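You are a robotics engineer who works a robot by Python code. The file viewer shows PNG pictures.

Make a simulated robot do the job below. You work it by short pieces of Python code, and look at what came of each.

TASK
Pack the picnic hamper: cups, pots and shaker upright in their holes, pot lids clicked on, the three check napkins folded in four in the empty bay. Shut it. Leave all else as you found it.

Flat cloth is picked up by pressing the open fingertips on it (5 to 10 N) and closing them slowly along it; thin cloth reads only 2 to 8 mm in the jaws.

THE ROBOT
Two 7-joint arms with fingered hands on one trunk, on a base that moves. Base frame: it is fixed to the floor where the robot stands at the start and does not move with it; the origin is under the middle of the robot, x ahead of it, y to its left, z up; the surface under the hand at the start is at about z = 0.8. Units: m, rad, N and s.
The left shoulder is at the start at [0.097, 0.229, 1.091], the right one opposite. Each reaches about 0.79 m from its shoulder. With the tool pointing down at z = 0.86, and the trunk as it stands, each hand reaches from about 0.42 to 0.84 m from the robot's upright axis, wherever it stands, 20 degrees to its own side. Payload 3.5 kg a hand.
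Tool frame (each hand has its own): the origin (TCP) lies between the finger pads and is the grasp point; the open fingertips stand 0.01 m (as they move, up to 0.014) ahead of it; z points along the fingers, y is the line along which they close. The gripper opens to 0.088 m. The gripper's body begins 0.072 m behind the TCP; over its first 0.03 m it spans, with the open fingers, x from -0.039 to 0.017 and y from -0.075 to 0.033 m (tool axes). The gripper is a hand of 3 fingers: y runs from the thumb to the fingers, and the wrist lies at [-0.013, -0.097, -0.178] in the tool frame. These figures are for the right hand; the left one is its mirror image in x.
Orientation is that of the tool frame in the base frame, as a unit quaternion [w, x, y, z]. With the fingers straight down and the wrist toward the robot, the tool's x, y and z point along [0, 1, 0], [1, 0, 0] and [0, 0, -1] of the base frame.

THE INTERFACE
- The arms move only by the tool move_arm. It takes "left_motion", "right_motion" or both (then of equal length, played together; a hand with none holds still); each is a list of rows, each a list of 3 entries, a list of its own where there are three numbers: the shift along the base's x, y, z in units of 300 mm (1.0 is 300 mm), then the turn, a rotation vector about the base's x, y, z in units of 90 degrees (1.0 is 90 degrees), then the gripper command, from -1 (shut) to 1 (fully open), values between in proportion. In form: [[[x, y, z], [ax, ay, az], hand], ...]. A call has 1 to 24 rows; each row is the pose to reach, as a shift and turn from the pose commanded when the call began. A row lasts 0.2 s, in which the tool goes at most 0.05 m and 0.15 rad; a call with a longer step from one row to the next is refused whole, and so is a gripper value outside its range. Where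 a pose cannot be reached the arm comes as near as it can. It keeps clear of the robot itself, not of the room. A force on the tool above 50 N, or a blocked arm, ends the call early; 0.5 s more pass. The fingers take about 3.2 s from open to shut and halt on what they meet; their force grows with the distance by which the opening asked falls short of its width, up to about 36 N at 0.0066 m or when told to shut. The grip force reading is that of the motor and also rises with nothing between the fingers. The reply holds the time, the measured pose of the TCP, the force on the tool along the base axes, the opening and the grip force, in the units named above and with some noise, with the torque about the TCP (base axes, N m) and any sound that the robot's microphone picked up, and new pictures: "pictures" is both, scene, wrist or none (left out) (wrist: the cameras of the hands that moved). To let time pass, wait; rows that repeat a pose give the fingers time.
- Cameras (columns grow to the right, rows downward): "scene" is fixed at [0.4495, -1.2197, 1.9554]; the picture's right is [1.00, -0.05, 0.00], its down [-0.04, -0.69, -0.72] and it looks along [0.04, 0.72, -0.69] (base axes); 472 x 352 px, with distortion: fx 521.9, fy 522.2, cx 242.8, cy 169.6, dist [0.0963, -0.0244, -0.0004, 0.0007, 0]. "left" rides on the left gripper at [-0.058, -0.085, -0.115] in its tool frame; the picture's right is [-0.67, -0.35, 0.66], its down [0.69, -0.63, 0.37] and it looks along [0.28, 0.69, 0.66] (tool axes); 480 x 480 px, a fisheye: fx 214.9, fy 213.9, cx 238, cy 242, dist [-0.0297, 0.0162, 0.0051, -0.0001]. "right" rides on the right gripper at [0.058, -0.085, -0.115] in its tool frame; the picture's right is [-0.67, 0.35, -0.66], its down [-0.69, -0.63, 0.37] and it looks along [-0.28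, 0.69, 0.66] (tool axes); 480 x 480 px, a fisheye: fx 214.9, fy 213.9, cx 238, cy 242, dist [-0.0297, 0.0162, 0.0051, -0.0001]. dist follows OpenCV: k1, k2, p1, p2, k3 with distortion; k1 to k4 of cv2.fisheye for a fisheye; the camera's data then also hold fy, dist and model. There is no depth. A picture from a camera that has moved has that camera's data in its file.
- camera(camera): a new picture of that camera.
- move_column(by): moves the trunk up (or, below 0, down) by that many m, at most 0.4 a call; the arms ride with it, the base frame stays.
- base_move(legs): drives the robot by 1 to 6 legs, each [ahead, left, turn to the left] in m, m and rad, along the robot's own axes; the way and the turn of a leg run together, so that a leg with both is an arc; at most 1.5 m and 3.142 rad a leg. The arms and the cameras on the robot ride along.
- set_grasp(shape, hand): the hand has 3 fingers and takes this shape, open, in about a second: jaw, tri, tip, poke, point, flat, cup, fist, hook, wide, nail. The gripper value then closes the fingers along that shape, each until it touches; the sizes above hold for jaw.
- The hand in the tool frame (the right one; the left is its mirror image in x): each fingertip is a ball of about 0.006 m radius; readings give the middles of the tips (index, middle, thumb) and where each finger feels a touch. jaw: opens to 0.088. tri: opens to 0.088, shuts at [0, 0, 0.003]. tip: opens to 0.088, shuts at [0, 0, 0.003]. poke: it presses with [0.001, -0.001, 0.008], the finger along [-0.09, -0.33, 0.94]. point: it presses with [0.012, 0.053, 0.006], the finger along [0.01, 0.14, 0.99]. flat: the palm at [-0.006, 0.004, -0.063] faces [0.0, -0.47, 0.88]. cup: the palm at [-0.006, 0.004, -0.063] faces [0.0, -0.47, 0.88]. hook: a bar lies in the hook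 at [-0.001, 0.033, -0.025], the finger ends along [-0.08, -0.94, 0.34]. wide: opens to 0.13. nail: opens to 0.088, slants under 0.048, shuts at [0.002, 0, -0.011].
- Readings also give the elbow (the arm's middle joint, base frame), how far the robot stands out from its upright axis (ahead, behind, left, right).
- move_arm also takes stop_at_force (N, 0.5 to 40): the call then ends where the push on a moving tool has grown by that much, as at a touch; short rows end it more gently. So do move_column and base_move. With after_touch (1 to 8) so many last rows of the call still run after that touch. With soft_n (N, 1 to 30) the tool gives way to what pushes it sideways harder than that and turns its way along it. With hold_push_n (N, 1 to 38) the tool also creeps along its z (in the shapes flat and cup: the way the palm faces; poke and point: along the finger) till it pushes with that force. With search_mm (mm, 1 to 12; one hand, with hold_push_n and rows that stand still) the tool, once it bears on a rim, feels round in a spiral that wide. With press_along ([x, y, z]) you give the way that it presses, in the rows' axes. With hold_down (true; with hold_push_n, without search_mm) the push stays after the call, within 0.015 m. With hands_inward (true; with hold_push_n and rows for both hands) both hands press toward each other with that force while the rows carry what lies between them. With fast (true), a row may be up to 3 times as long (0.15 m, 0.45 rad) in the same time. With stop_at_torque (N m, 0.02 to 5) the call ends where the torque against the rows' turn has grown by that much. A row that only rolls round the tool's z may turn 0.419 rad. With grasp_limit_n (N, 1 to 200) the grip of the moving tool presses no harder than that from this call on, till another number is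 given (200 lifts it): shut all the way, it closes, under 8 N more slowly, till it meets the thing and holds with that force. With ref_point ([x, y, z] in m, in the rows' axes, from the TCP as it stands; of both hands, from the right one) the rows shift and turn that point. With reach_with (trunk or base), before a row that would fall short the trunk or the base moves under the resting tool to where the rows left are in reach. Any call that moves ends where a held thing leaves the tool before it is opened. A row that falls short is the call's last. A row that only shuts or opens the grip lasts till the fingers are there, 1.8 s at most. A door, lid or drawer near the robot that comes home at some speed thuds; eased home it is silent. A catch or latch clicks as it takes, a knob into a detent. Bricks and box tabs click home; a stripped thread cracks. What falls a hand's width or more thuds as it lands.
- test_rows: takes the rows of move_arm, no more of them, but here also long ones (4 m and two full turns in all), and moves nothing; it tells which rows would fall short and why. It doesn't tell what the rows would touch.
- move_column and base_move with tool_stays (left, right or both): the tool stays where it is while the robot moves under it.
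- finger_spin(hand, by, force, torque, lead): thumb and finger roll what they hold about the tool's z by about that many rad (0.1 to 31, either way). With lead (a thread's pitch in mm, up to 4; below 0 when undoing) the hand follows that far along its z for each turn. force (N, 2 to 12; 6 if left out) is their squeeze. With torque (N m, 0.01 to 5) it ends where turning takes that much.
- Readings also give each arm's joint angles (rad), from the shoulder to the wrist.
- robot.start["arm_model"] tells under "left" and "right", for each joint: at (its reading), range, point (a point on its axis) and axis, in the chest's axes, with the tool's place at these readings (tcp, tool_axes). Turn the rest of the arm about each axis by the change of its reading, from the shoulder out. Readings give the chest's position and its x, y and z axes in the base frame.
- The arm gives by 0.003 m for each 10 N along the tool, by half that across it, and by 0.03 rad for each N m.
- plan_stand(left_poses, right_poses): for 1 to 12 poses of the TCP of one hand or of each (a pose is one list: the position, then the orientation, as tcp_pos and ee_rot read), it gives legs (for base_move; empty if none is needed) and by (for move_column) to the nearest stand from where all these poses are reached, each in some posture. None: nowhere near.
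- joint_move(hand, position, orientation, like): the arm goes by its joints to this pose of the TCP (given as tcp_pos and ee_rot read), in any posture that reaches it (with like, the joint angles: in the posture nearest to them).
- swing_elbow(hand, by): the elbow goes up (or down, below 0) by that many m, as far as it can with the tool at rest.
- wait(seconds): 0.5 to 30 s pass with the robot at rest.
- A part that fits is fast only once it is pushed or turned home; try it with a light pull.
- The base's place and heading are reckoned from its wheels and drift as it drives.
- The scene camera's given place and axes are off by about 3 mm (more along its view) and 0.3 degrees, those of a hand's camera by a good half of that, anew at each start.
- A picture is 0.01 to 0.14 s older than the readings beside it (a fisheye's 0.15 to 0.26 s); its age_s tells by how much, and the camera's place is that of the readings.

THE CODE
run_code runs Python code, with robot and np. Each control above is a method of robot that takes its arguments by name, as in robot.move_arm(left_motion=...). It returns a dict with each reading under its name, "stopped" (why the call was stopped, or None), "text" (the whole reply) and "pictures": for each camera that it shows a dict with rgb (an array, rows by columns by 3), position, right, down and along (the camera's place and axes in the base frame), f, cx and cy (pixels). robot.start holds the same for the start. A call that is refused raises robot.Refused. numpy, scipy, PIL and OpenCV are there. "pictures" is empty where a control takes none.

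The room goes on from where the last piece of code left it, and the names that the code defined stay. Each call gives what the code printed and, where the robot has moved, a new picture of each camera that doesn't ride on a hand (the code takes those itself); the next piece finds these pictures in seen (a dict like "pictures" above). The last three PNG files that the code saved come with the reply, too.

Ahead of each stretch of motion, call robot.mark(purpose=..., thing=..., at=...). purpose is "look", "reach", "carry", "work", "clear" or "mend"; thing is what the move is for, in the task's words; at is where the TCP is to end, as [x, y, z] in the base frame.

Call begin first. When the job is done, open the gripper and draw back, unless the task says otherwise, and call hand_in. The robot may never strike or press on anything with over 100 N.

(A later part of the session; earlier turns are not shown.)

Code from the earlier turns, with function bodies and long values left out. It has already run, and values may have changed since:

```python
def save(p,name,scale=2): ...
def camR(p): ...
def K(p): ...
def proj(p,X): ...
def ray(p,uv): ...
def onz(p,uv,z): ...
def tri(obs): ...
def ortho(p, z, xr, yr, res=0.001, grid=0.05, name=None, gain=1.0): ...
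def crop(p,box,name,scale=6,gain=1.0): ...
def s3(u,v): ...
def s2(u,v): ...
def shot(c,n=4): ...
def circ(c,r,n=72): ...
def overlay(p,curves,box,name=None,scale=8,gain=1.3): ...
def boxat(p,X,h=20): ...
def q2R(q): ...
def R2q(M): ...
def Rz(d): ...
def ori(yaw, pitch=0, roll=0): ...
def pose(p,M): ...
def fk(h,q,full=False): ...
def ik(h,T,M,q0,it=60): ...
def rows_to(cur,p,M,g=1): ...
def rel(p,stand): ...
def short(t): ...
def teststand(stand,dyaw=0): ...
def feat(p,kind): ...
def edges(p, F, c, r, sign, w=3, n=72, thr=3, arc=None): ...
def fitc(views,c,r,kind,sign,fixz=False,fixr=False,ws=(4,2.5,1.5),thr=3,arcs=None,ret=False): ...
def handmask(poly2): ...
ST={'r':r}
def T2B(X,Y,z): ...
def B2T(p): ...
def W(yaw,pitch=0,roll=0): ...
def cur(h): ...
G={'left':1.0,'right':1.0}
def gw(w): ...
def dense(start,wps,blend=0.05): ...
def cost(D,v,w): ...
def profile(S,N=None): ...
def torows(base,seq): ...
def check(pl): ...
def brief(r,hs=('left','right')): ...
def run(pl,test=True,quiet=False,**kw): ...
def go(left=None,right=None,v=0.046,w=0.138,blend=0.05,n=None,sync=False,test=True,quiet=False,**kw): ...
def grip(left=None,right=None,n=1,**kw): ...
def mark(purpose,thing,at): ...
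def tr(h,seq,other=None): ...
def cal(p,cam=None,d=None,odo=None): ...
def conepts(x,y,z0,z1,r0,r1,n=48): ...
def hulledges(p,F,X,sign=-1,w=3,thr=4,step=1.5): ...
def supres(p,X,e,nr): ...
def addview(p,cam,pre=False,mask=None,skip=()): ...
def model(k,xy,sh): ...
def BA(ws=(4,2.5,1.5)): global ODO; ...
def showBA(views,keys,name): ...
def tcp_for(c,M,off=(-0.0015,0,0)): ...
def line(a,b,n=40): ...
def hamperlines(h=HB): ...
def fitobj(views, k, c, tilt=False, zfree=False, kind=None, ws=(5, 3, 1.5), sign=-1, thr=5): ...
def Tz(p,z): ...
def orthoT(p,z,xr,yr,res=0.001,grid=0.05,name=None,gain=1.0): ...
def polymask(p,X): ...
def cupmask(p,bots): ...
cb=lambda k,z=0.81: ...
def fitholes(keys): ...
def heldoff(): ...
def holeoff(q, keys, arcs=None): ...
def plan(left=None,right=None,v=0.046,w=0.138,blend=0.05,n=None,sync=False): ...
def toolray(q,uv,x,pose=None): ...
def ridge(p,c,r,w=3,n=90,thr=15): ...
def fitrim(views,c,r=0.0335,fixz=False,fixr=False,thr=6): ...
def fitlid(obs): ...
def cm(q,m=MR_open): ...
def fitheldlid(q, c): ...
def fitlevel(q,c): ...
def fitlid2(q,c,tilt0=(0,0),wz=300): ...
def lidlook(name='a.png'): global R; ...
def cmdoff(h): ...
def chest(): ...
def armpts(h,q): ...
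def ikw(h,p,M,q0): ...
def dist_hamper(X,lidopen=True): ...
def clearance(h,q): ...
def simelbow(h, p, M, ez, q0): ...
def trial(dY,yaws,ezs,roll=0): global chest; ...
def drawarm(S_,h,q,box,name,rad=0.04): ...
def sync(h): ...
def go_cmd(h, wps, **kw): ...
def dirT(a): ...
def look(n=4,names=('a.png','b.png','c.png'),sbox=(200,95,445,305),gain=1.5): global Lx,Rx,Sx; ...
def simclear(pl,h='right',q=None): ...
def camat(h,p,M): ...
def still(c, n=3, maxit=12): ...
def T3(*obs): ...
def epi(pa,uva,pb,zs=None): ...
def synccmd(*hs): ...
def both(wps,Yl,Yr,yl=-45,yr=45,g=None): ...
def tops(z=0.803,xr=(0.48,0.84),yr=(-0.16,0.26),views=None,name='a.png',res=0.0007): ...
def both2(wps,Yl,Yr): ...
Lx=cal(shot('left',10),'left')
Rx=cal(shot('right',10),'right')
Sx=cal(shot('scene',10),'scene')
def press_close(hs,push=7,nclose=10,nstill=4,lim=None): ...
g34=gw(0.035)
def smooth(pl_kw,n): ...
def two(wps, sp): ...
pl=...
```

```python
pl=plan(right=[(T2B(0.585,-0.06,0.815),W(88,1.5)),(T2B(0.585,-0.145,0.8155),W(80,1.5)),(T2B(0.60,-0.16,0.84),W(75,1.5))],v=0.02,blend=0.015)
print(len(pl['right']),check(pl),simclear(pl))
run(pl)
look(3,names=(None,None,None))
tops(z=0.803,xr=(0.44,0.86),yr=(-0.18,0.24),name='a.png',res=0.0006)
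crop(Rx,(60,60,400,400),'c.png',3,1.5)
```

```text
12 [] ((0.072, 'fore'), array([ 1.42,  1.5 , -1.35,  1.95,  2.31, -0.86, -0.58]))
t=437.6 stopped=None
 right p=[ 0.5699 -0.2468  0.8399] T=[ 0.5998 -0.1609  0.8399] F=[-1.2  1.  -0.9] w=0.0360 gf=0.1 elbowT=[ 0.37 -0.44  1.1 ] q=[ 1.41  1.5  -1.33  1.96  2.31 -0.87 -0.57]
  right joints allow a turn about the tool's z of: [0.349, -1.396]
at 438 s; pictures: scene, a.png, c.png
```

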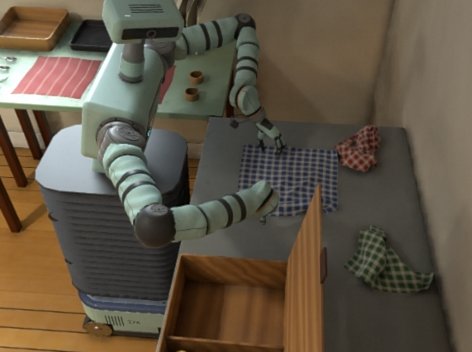

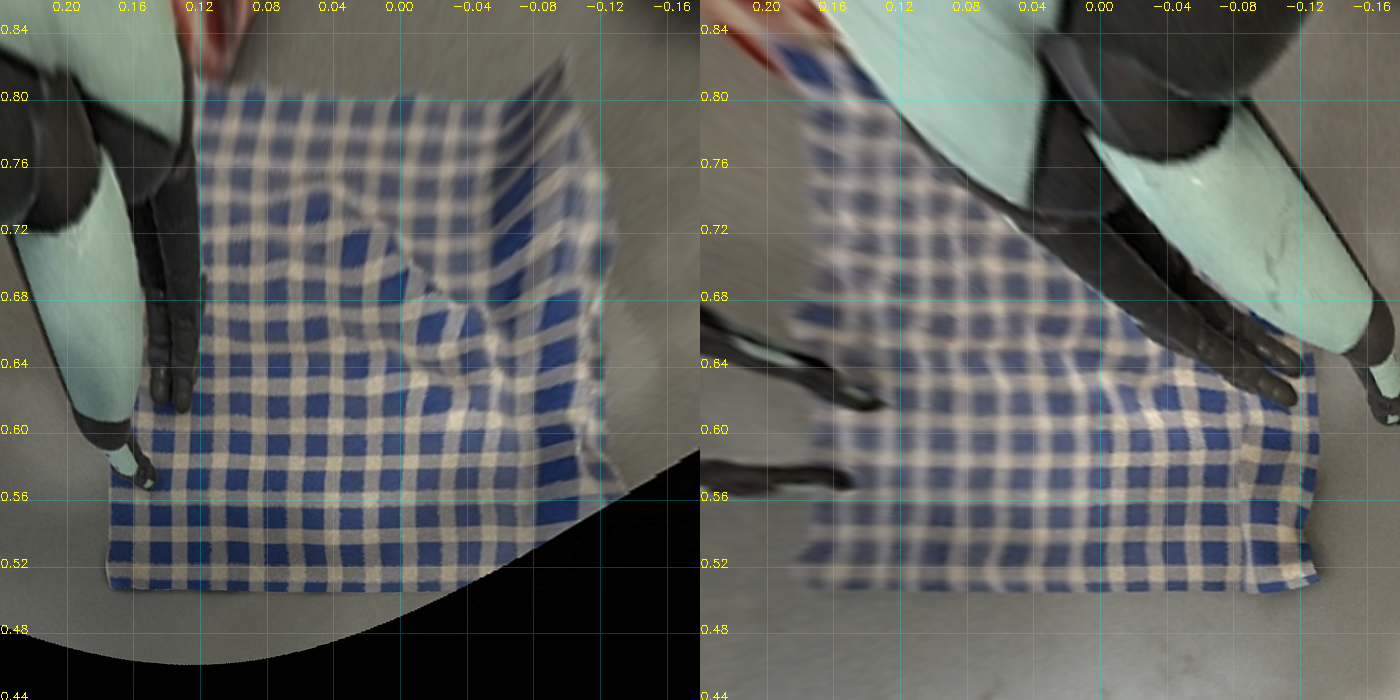

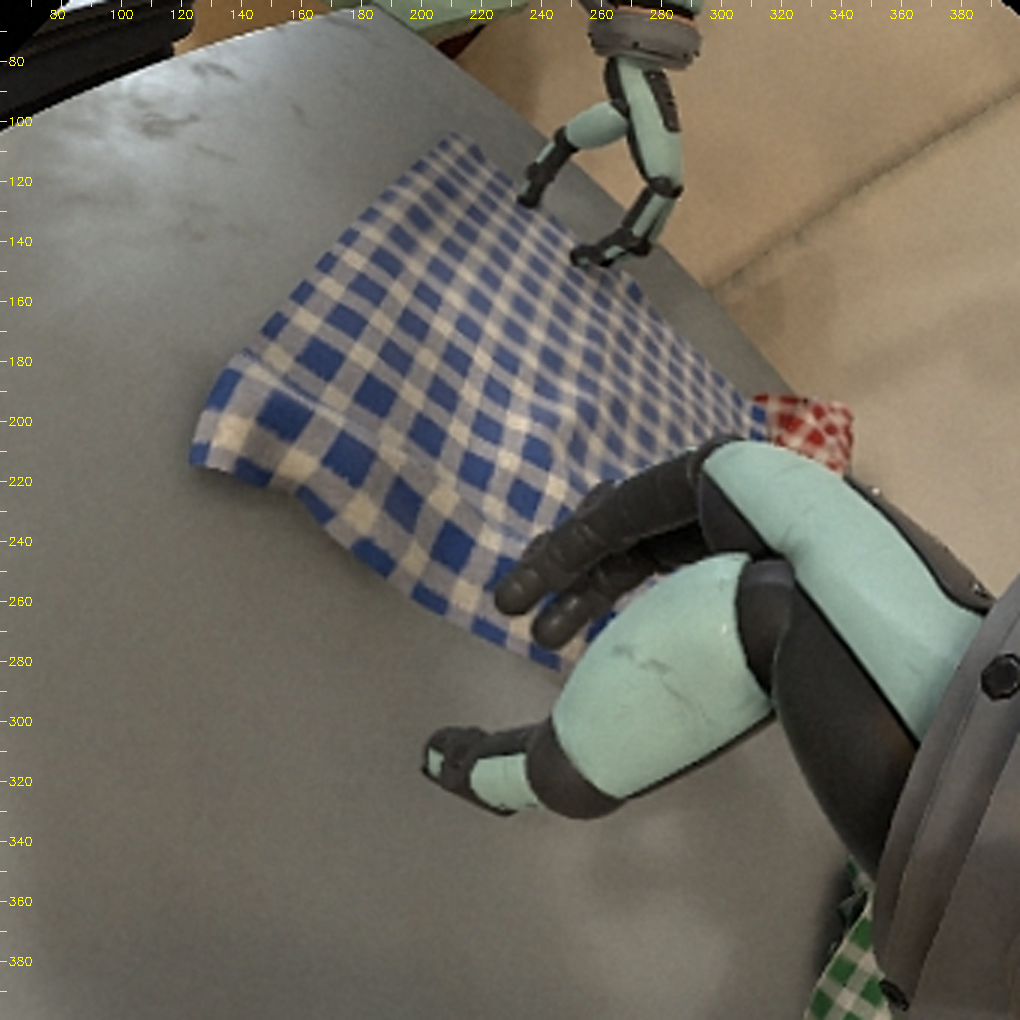

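```python
mark('reach','blue check napkin',T2B(0.76,-0.10,0.86))
pl=plan(right=[(T2B(0.66,-0.13,0.865),W(60,1.5)),(T2B(0.745,-0.05,0.865),W(45,1.5))])
print(len(pl['right']),check(pl),simclear(pl))
run(pl)
look(4,sbox=(270,135,350,225))
tops(z=0.803,xr=(0.64,0.86),yr=(-0.18,0.04),name='b.png',res=0.0003)
crop(Rx,(120,200,340,420),'c.png',4,1.5)
```

```text
7 [] ((0.086, 'fore'), array([ 1.74,  1.02, -1.52,  1.54,  1.82, -0.78,  0.34]))
t=439.5 stopped=None
 right p=[ 0.7302 -0.1572  0.8646] T=[ 0.7453 -0.0488  0.8646] F=[-2.   0.7  1.3] w=0.0360 gf=0.1 elbowT=[ 0.48 -0.33  1.11] q=[ 1.76  1.02 -1.56  1.55  1.83 -0.77  0.35]
  right joints allow a turn about the tool's z of: [2.443, -1.396]
at 439 s; pictures: scene, a.png, b.png, c.png
```

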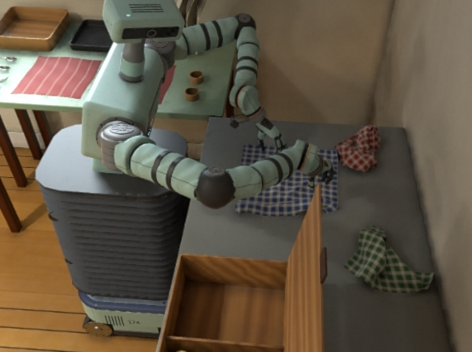

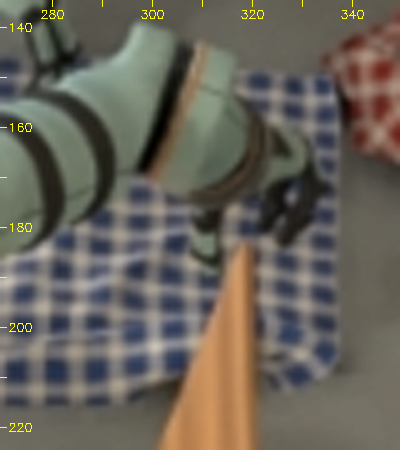

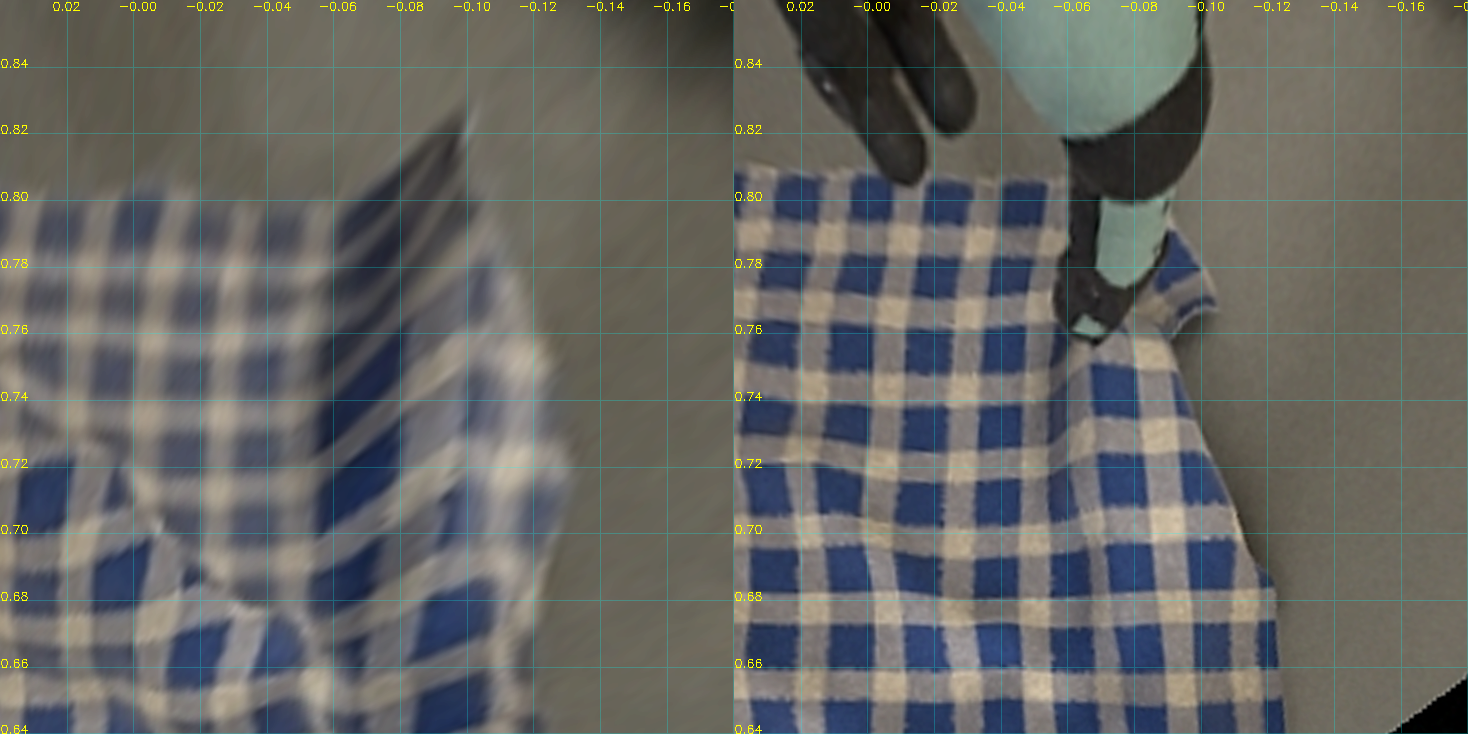

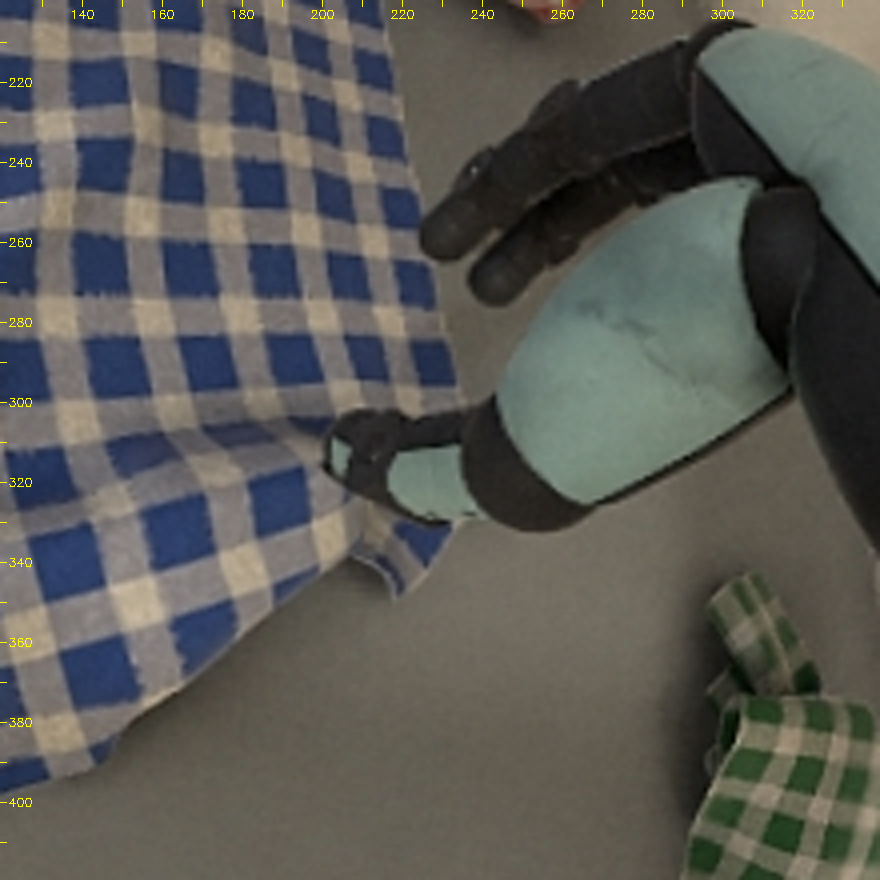

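```python
print(T3((Rx,(218.5,349)),(Sx,(327,212.5))), B2T(onz(Rx,(218.5,349),0.803)), B2T(onz(Rx,(222,338),0.806)))
mark('work','blue check napkin',T2B(0.826,-0.13,0.812))
pl=plan(right=[(T2B(0.79,-0.10,0.85),W(8,6)),(T2B(0.794,-0.095,0.8135),W(5,6))],v=0.035)
print(len(pl['right']),check(pl),simclear(pl))
run(pl)
look(3,names=(None,None,None))
crop(Rx,(140,220,300,380),'c.png',6,1.5)
tops(z=0.803,xr=(0.68,0.86),yr=(-0.18,0.0),name='b.png',res=0.0003)
```

```text
(array([ 0.7733, -0.1049,  0.7984]), [0.0021, 0.0021]) [ 0.76774393 -0.10465847  0.803     ] [ 0.77315568 -0.0943898   0.806     ]
8 [] ((0.121, 'fore'), array([ 1.74,  0.94, -1.7 ,  1.5 ,  1.15, -0.89,  1.53]))
t=441.6 stopped=None
 right p=[ 0.7715 -0.2101  0.814 ] T=[ 0.7939 -0.0951  0.814 ] F=[-0.1  0.5  0.7] w=0.0360 gf=0.1 elbowT=[ 0.49 -0.31  1.09] q=[ 1.73  0.94 -1.68  1.52  1.14 -0.91  1.53]
  right joints allow a turn about the tool's z of: [1.745, -0.349]
at 442 s; pictures: scene, c.png, b.png
```

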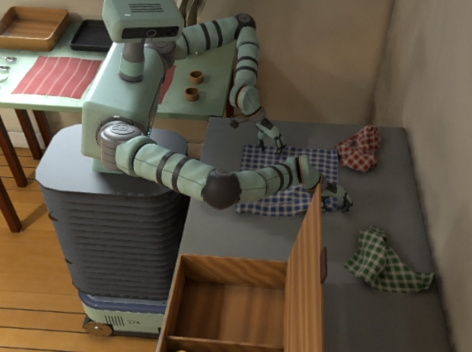

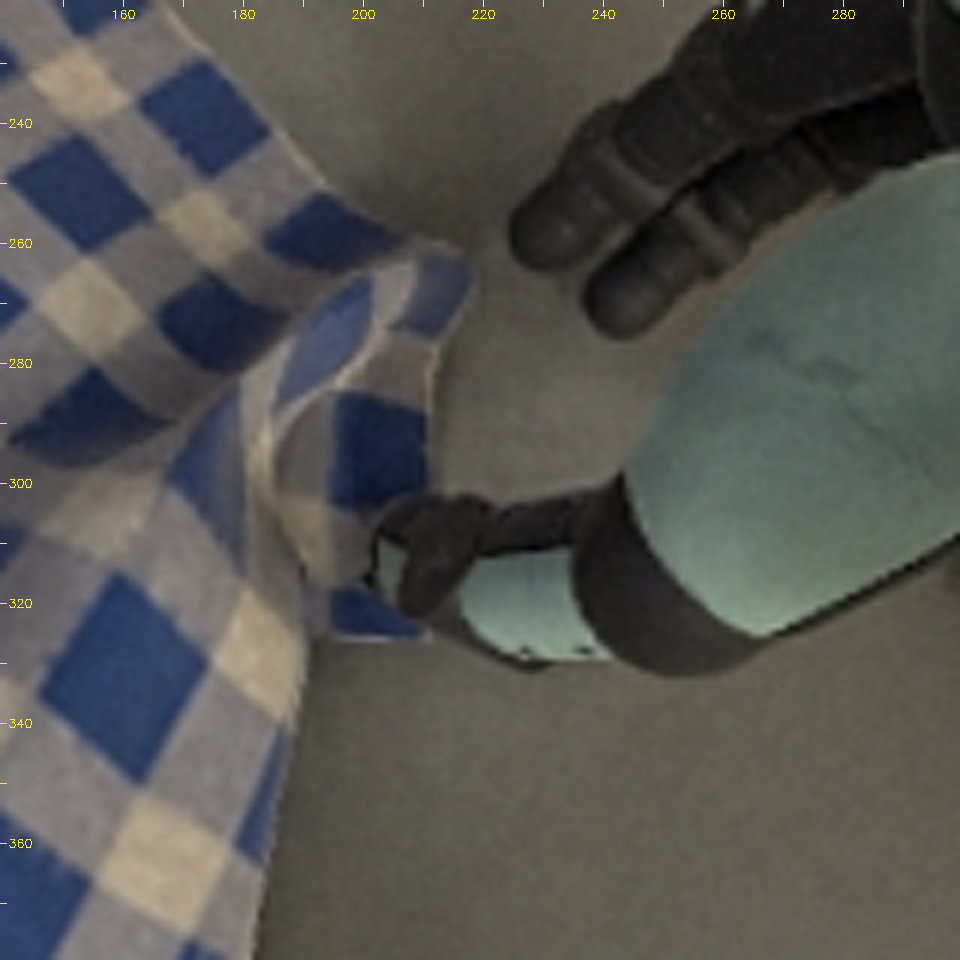

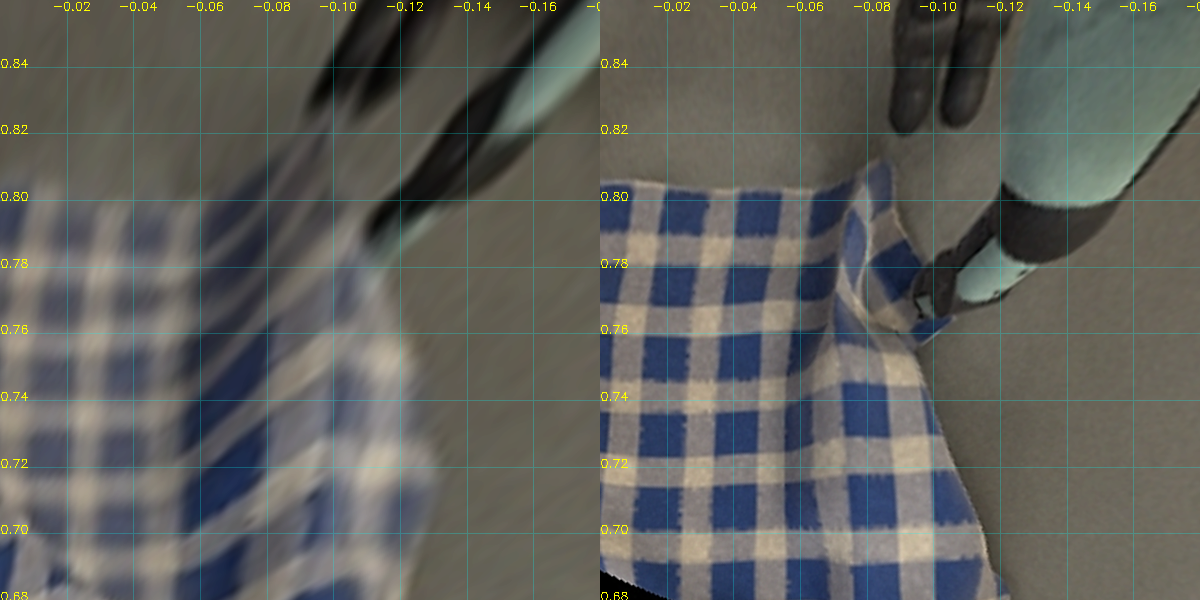

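```python
p,M=cur('right'); d=T2B(0.032,-0.035,0)-T2B(0,0,0)
pl={'right':[(p,M,G['right'])]*4+[(p+d*(i+1)/6,M,G['right']) for i in range(6)]}
run(pl,test=False,hold_push_n=3.5)
look(3,names=(None,None,None))
crop(Rx,(100,200,300,400),'c.png',5,1.5)
tops(z=0.803,xr=(0.64,0.86),yr=(-0.18,0.04),name='b.png',res=0.0003)
```

```text
t=444.0 stopped=None
 right p=[ 0.7983 -0.2493  0.813 ] T=[ 0.8262 -0.13    0.813 ] F=[-1.5  2.1  0.9] w=0.0360 gf=0.0 elbowT=[ 0.49 -0.31  1.08] q=[ 1.7   0.94 -1.67  1.34  1.24 -0.79  1.3 ]
  right joints allow a turn about the tool's z of: [1.571, -0.175]
at 444 s; pictures: scene, c.png, b.png
```

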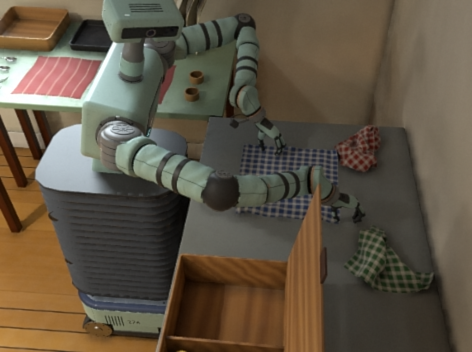

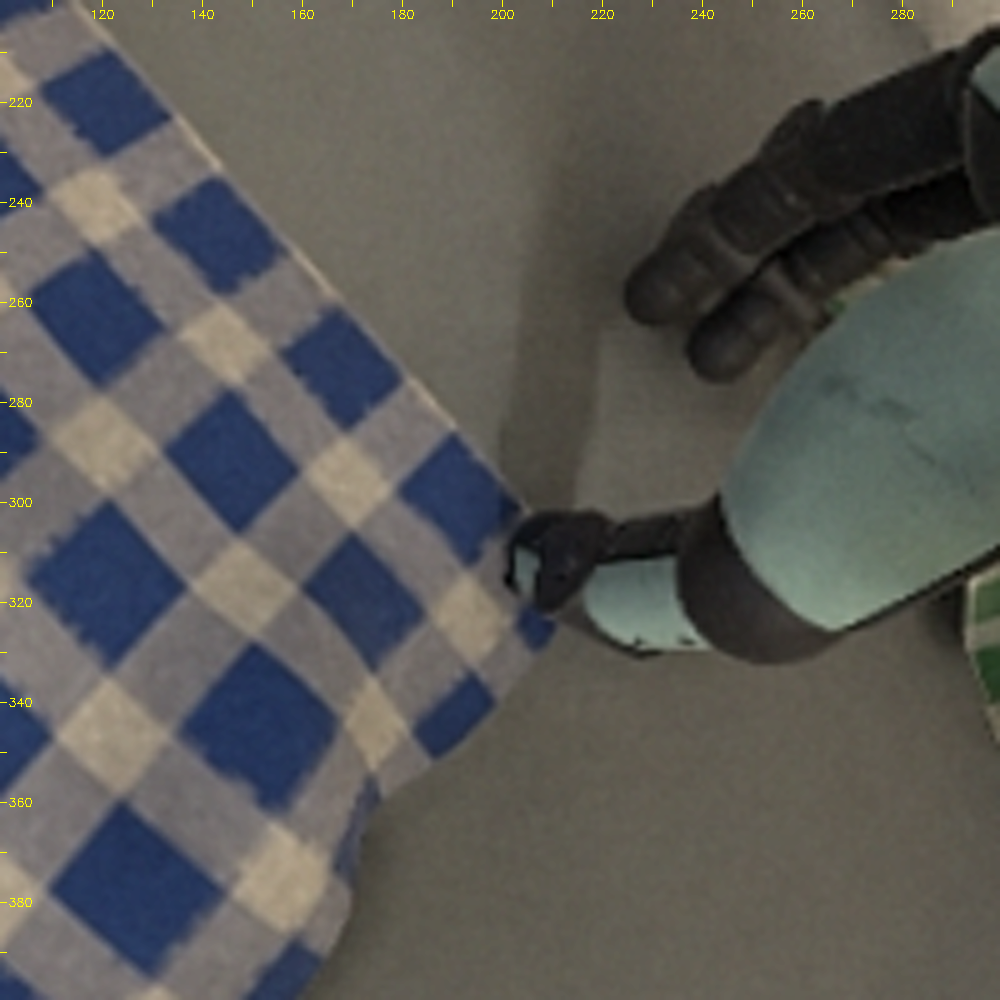

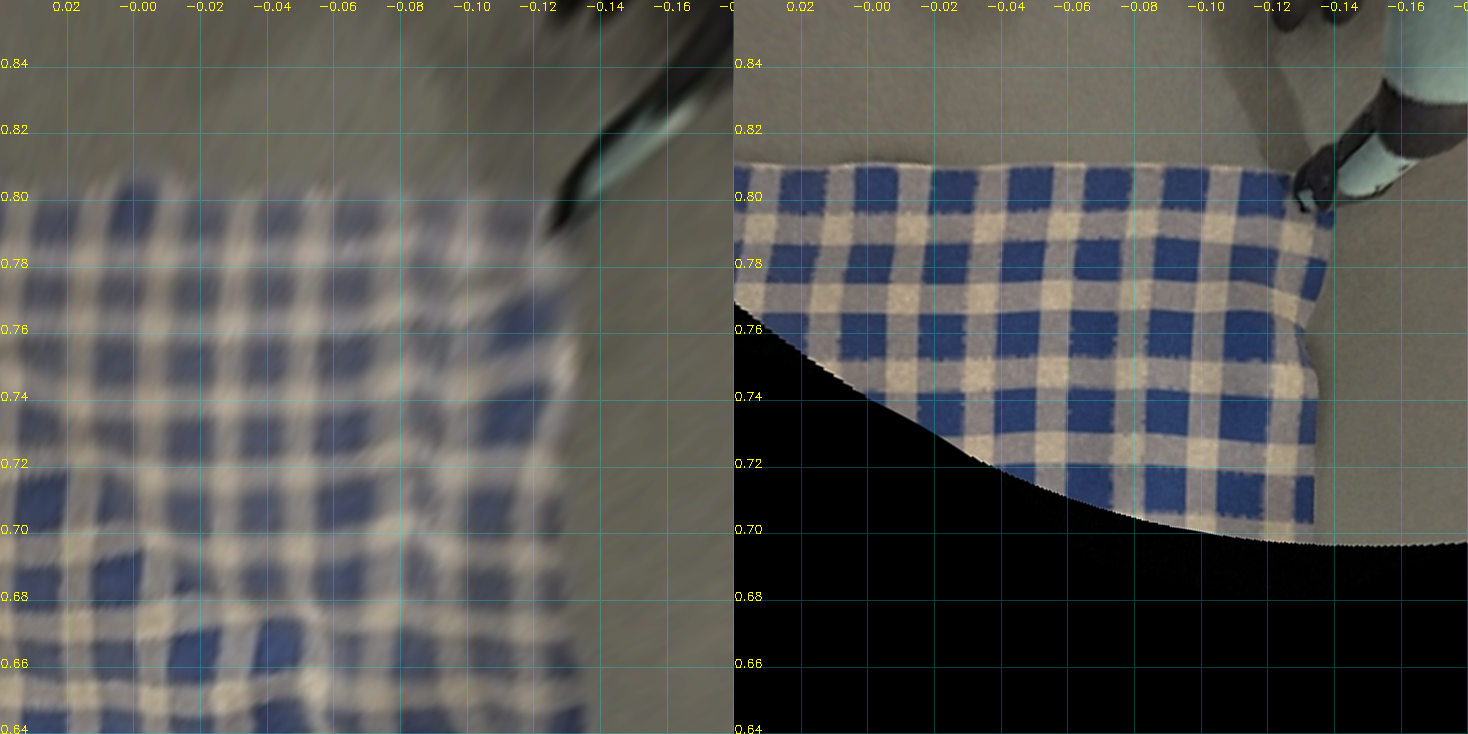

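```python
synccmd('left','right')
mark('reach','blue check napkin',T2B(0.781,0.147,0.815))
pl=plan(left=[(T2B(0.62,0.145,0.845),W(-15,1.5)),(T2B(0.765,0.146,0.845),W(0,2)),(T2B(0.781,0.147,0.822),W(0,2))],
        right=[(T2B(0.822,-0.128,0.835),W(4,4)),(T2B(0.785,-0.116,0.835),W(0,2)),(T2B(0.781,-0.115,0.819),W(0,2))],blend=0.025,v=0.04)
print(len(pl['right']),check(pl),simclear(pl))
run(pl)
look(4,sbox=(225,130,360,230))
tops(z=0.803,xr=(0.68,0.88),yr=(-0.18,0.22),name='b.png',res=0.0005)
crop(Lx,(160,190,340,370),'c.png',5,1.5)
```

```text
7 [] ((0.105, 'fore'), array([ 1.76,  0.98, -1.7 ,  1.53,  1.27, -0.98,  1.54]))
t=446.0 stopped=None
 left p=[0.7942 0.0318 0.8224] T=[0.781  0.1475 0.8224] F=[-0.5  1.1  1.6] w=0.0357 gf=0.1 elbowT=[0.51 0.39 1.07] q=[ 1.7   0.75 -1.5   1.45  1.27 -1.24  1.65]
 right p=[ 0.7548 -0.2278  0.8197] T=[ 0.78   -0.1151  0.8197] F=[0.  0.1 1. ] w=0.0360 gf=0.0 elbowT=[ 0.48 -0.32  1.1 ] q=[ 1.76  0.99 -1.69  1.56  1.27 -1.01  1.57]
  left joints allow a turn about the tool's z of: [1.571, -1.396]
  right joints allow a turn about the tool's z of: [1.745, -0.524]
at 446 s; pictures: scene, a.png, b.png, c.png
```

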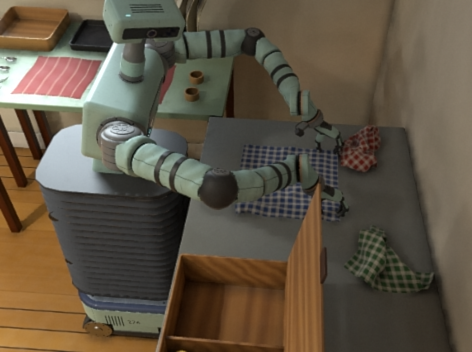

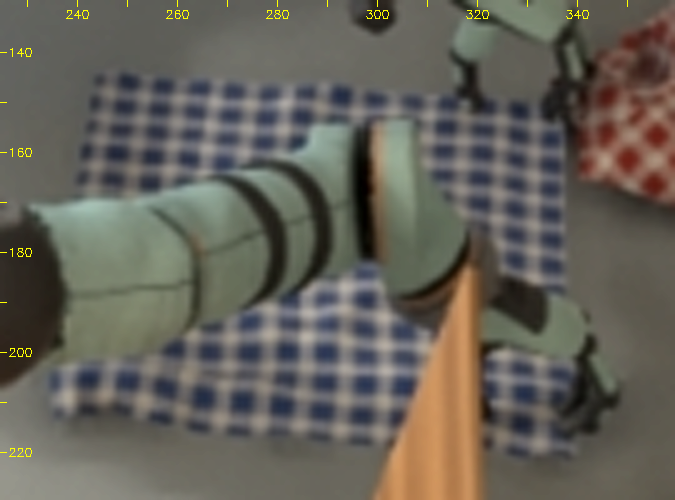

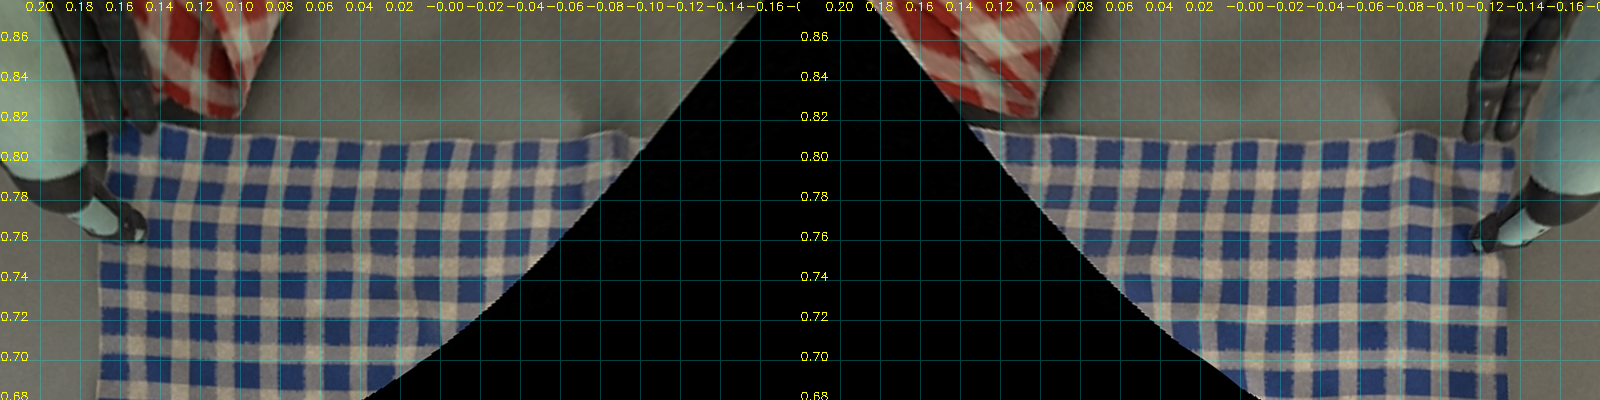

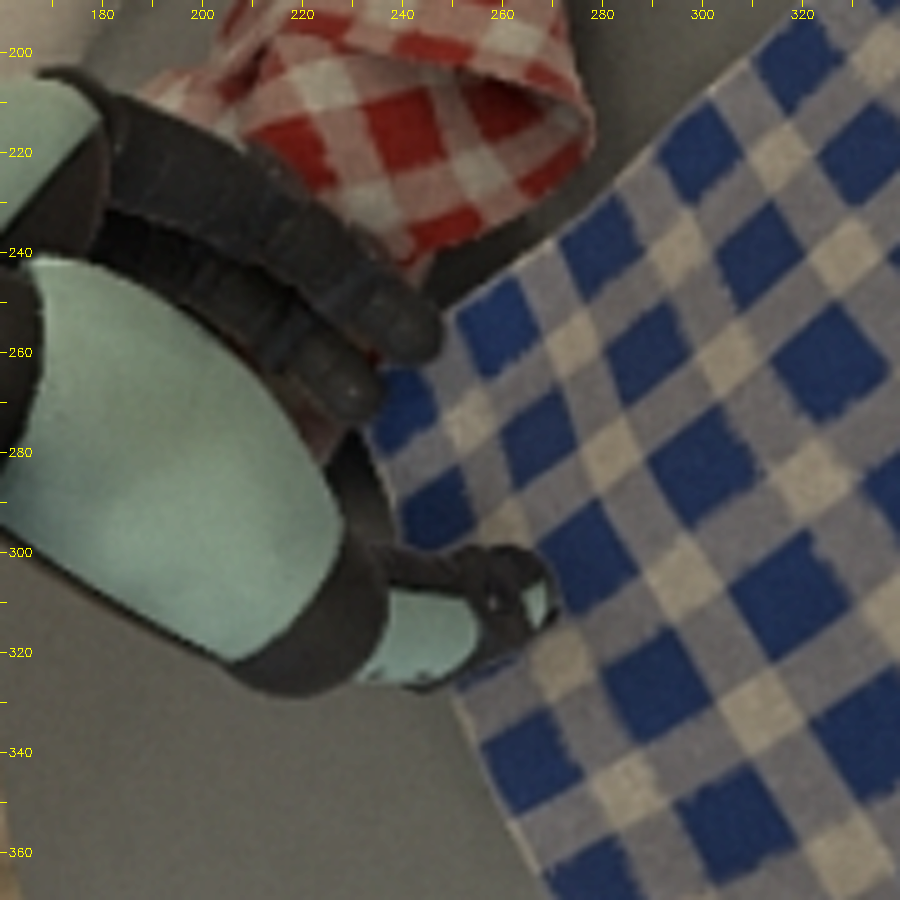

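```python
go(left=[(T2B(0.7795,0.145,0.8135),W(0,2))],right=[(T2B(0.780,-0.115,0.8135),W(0,2))],n=1,test=False)
mark('work','blue check napkin',T2B(0.57,0.145,0.862))
r=press_close(['left','right'],push=7,nclose=10,nstill=4,lim=200)
if not r['stopped']:
    synccmd('left','right')
    run(smooth(two([(0.755,0.015,0.85,0,0)],0.257),5))
look(4,names=(None,None,None))
tops(z=0.803,xr=(0.62,0.88),yr=(-0.18,0.22),name='a.png',res=0.0005)
crop(Lx,(160,190,340,370),'b.png',5,1.5)
crop(Rx,(140,190,320,370),'c.png',5,1.5)
```

```text
t=446.5 stopped=None
 left p=[0.7926 0.0292 0.8123] T=[0.7798 0.1447 0.8123] F=[-0.3 -0.2  2. ] w=0.0357 gf=0.1 elbowT=[0.51 0.38 1.06] q=[ 1.68  0.74 -1.5   1.44  1.25 -1.23  1.66]
 right p=[ 0.7553 -0.2279  0.8134] T=[ 0.7805 -0.1151  0.8134] F=[1.  0.9 0.4] w=0.0360 gf=0.1 elbowT=[ 0.49 -0.32  1.1 ] q=[ 1.75  0.98 -1.69  1.55  1.25 -1.    1.56]
  left joints allow a turn about the tool's z of: [1.745, -1.396]
  right joints allow a turn about the tool's z of: [1.745, -0.349]
t=448.6 stopped=stopped in row 6 (right hand): the held thing left the tool; the commanded pose is now the measured one
 left p=[0.792  0.0292 0.8086] T=[0.7792 0.1446 0.8086] F=[ 0.  -0.3  2.5] w=0.0136 gf=6.9 elbowT=[0.51 0.38 1.06] q=[ 1.68  0.73 -1.51  1.44  1.24 -1.22  1.66]
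 right p=[ 0.7553 -0.2279  0.8103] T=[ 0.7805 -0.1151  0.8103] F=[ 2.3 -0.1  6.1] w=0.0266 gf=0.1 elbowT=[ 0.49 -0.32  1.09] q=[ 1.73  0.98 -1.69  1.55  1.23 -0.99  1.57]
  left_mean force: [-0.67, 0.4, 3.74]
  right_mean force: [0.45, 1.2, 3.94]
  left joints allow a turn about the tool's z of: [1.571, -1.396]
  right joints allow a turn about the tool's z of: [1.745, -0.349]
  stopped in row 6 (right hand): the held thing left the tool; the commanded pose is now the measured one
left [[-0.0038, 0.0078, 0.0005], [0.0092, 0.0115, 0.0027], [-0.0009, -0.0057, 0.0006]]
right [[0.0054, 0.023, 0.004], [-0.009, 0.0236, 0.0044], [0.0, -0.0158, 0.0017]]
at 449 s; pictures: scene, a.png, b.png, c.png
```

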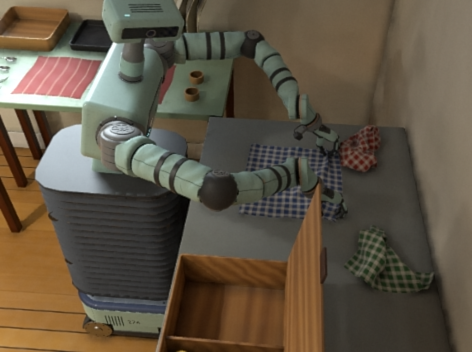

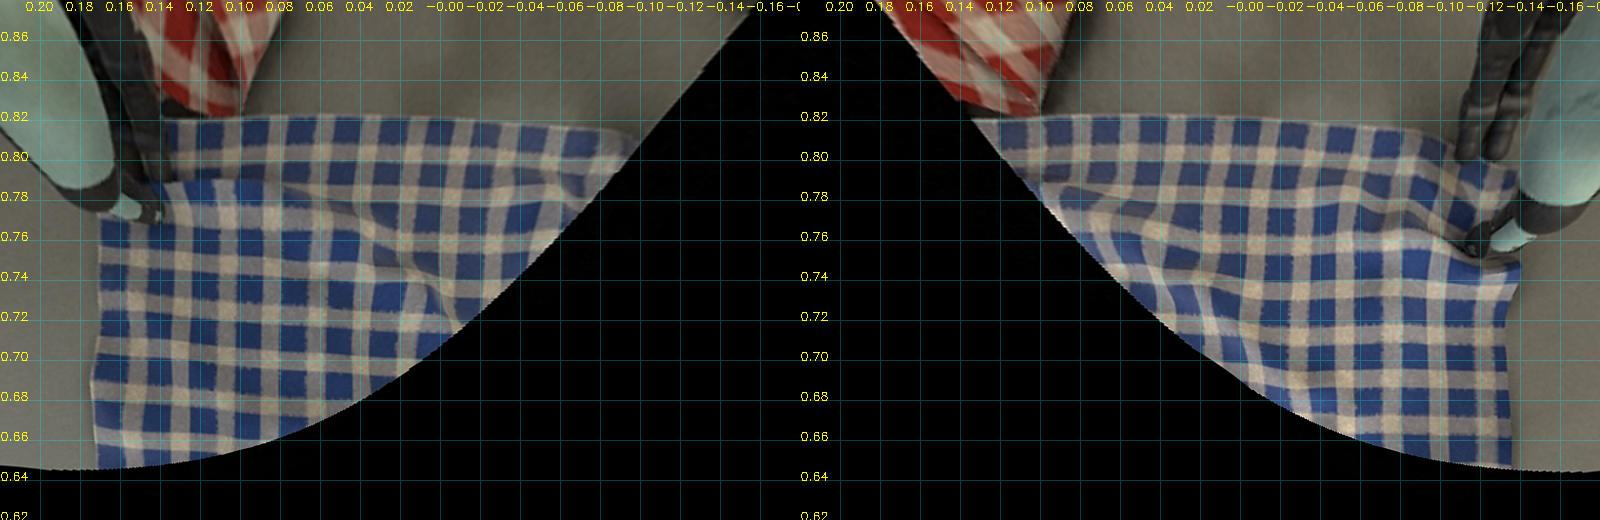

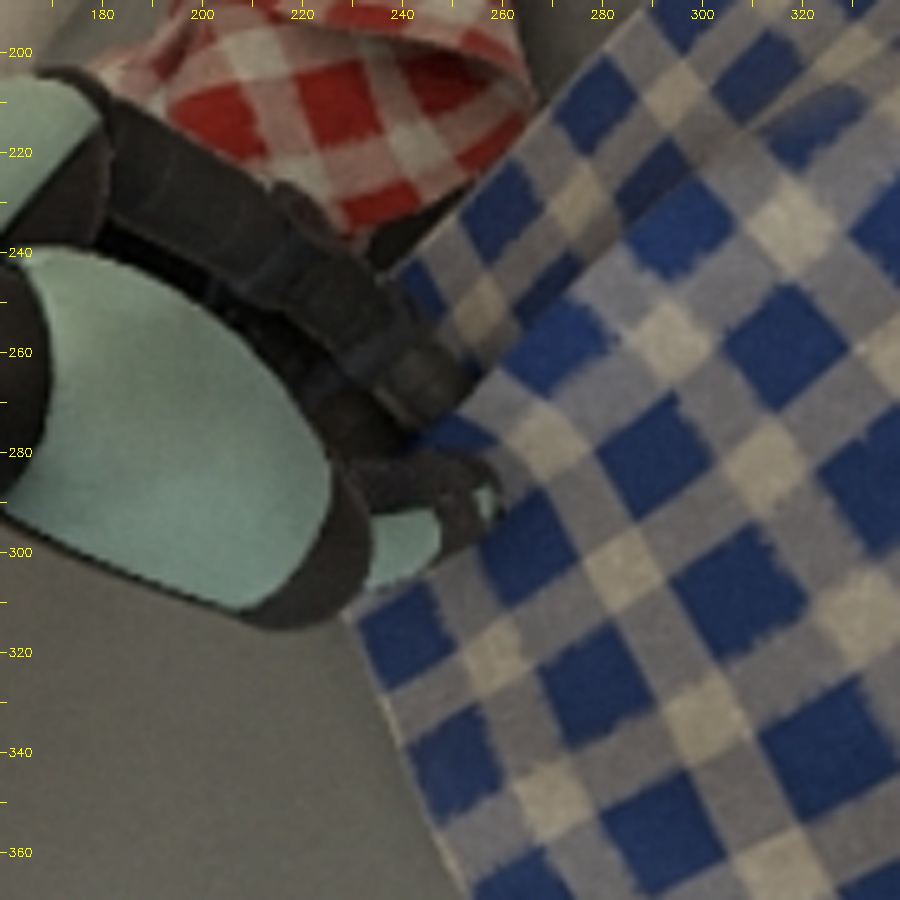

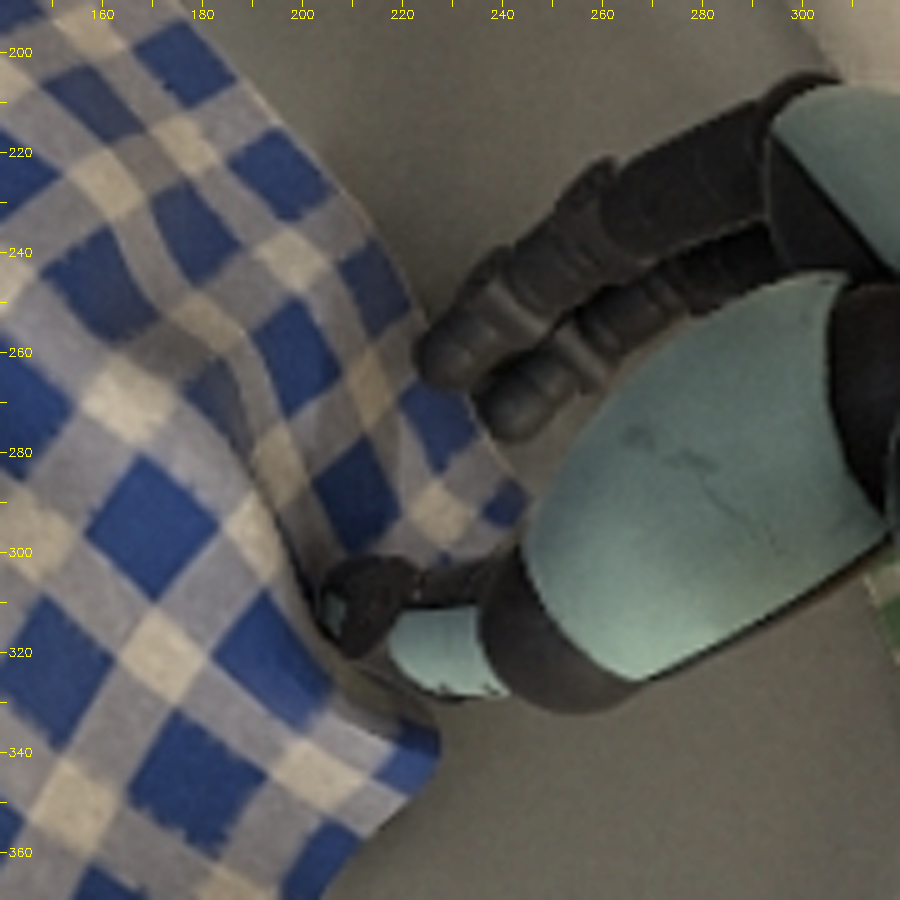

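```python
G['left']=gw(0.0136); G['right']=gw(0.0266)
mark('mend','blue check napkin',T2B(0.78,0.145,0.82))
pl=plan(left=[(T2B(0.7785,0.1446,0.809),W(0,2),g34),(T2B(0.780,0.1446,0.822),W(0,1.5),g34)],right=[(T2B(0.7805,-0.115,0.812),W(0,2),g34),(T2B(0.78,-0.115,0.822),W(0,3.5),g34)],n=6,blend=0,sync=True)
run(pl,test=False)
look(4,sbox=(225,130,360,230))
tops(z=0.803,xr=(0.62,0.88),yr=(-0.18,0.22),name='b.png',res=0.0005)
crop(Rx,(140,190,320,370),'c.png',5,1.5)
print(ST['r']['left_fingertips'],ST['r']['right_fingertips'])
```

```text
t=451.9 stopped=None
 left p=[0.7927 0.0289 0.8221] T=[0.78   0.1444 0.8221] F=[ 0.9 -1.2  0.4] w=0.0360 gf=0.0 elbowT=[0.51 0.38 1.07] q=[ 1.7   0.74 -1.49  1.44  1.29 -1.24  1.64]
 right p=[ 0.7551 -0.2278  0.8187] T=[ 0.7803 -0.115   0.8187] F=[-1.1  0.2 -0.3] w=0.0347 gf=0.0 elbowT=[ 0.48 -0.32  1.1 ] q=[ 1.74  1.   -1.68  1.58  1.22 -1.    1.59]
  left joints allow a turn about the tool's z of: [1.571, -1.396]
  right joints allow a turn about the tool's z of: [1.745, -0.524]
[[-0.0052, 0.0239, 0.0038], [0.009, 0.0228, 0.0024], [0.0003, -0.0241, 0.0019]] [[0.0054, 0.023, 0.004], [-0.0095, 0.0231, 0.0027], [0.0001, -0.0243, 0.0016]]
at 452 s; pictures: scene, a.png, b.png, c.png
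```

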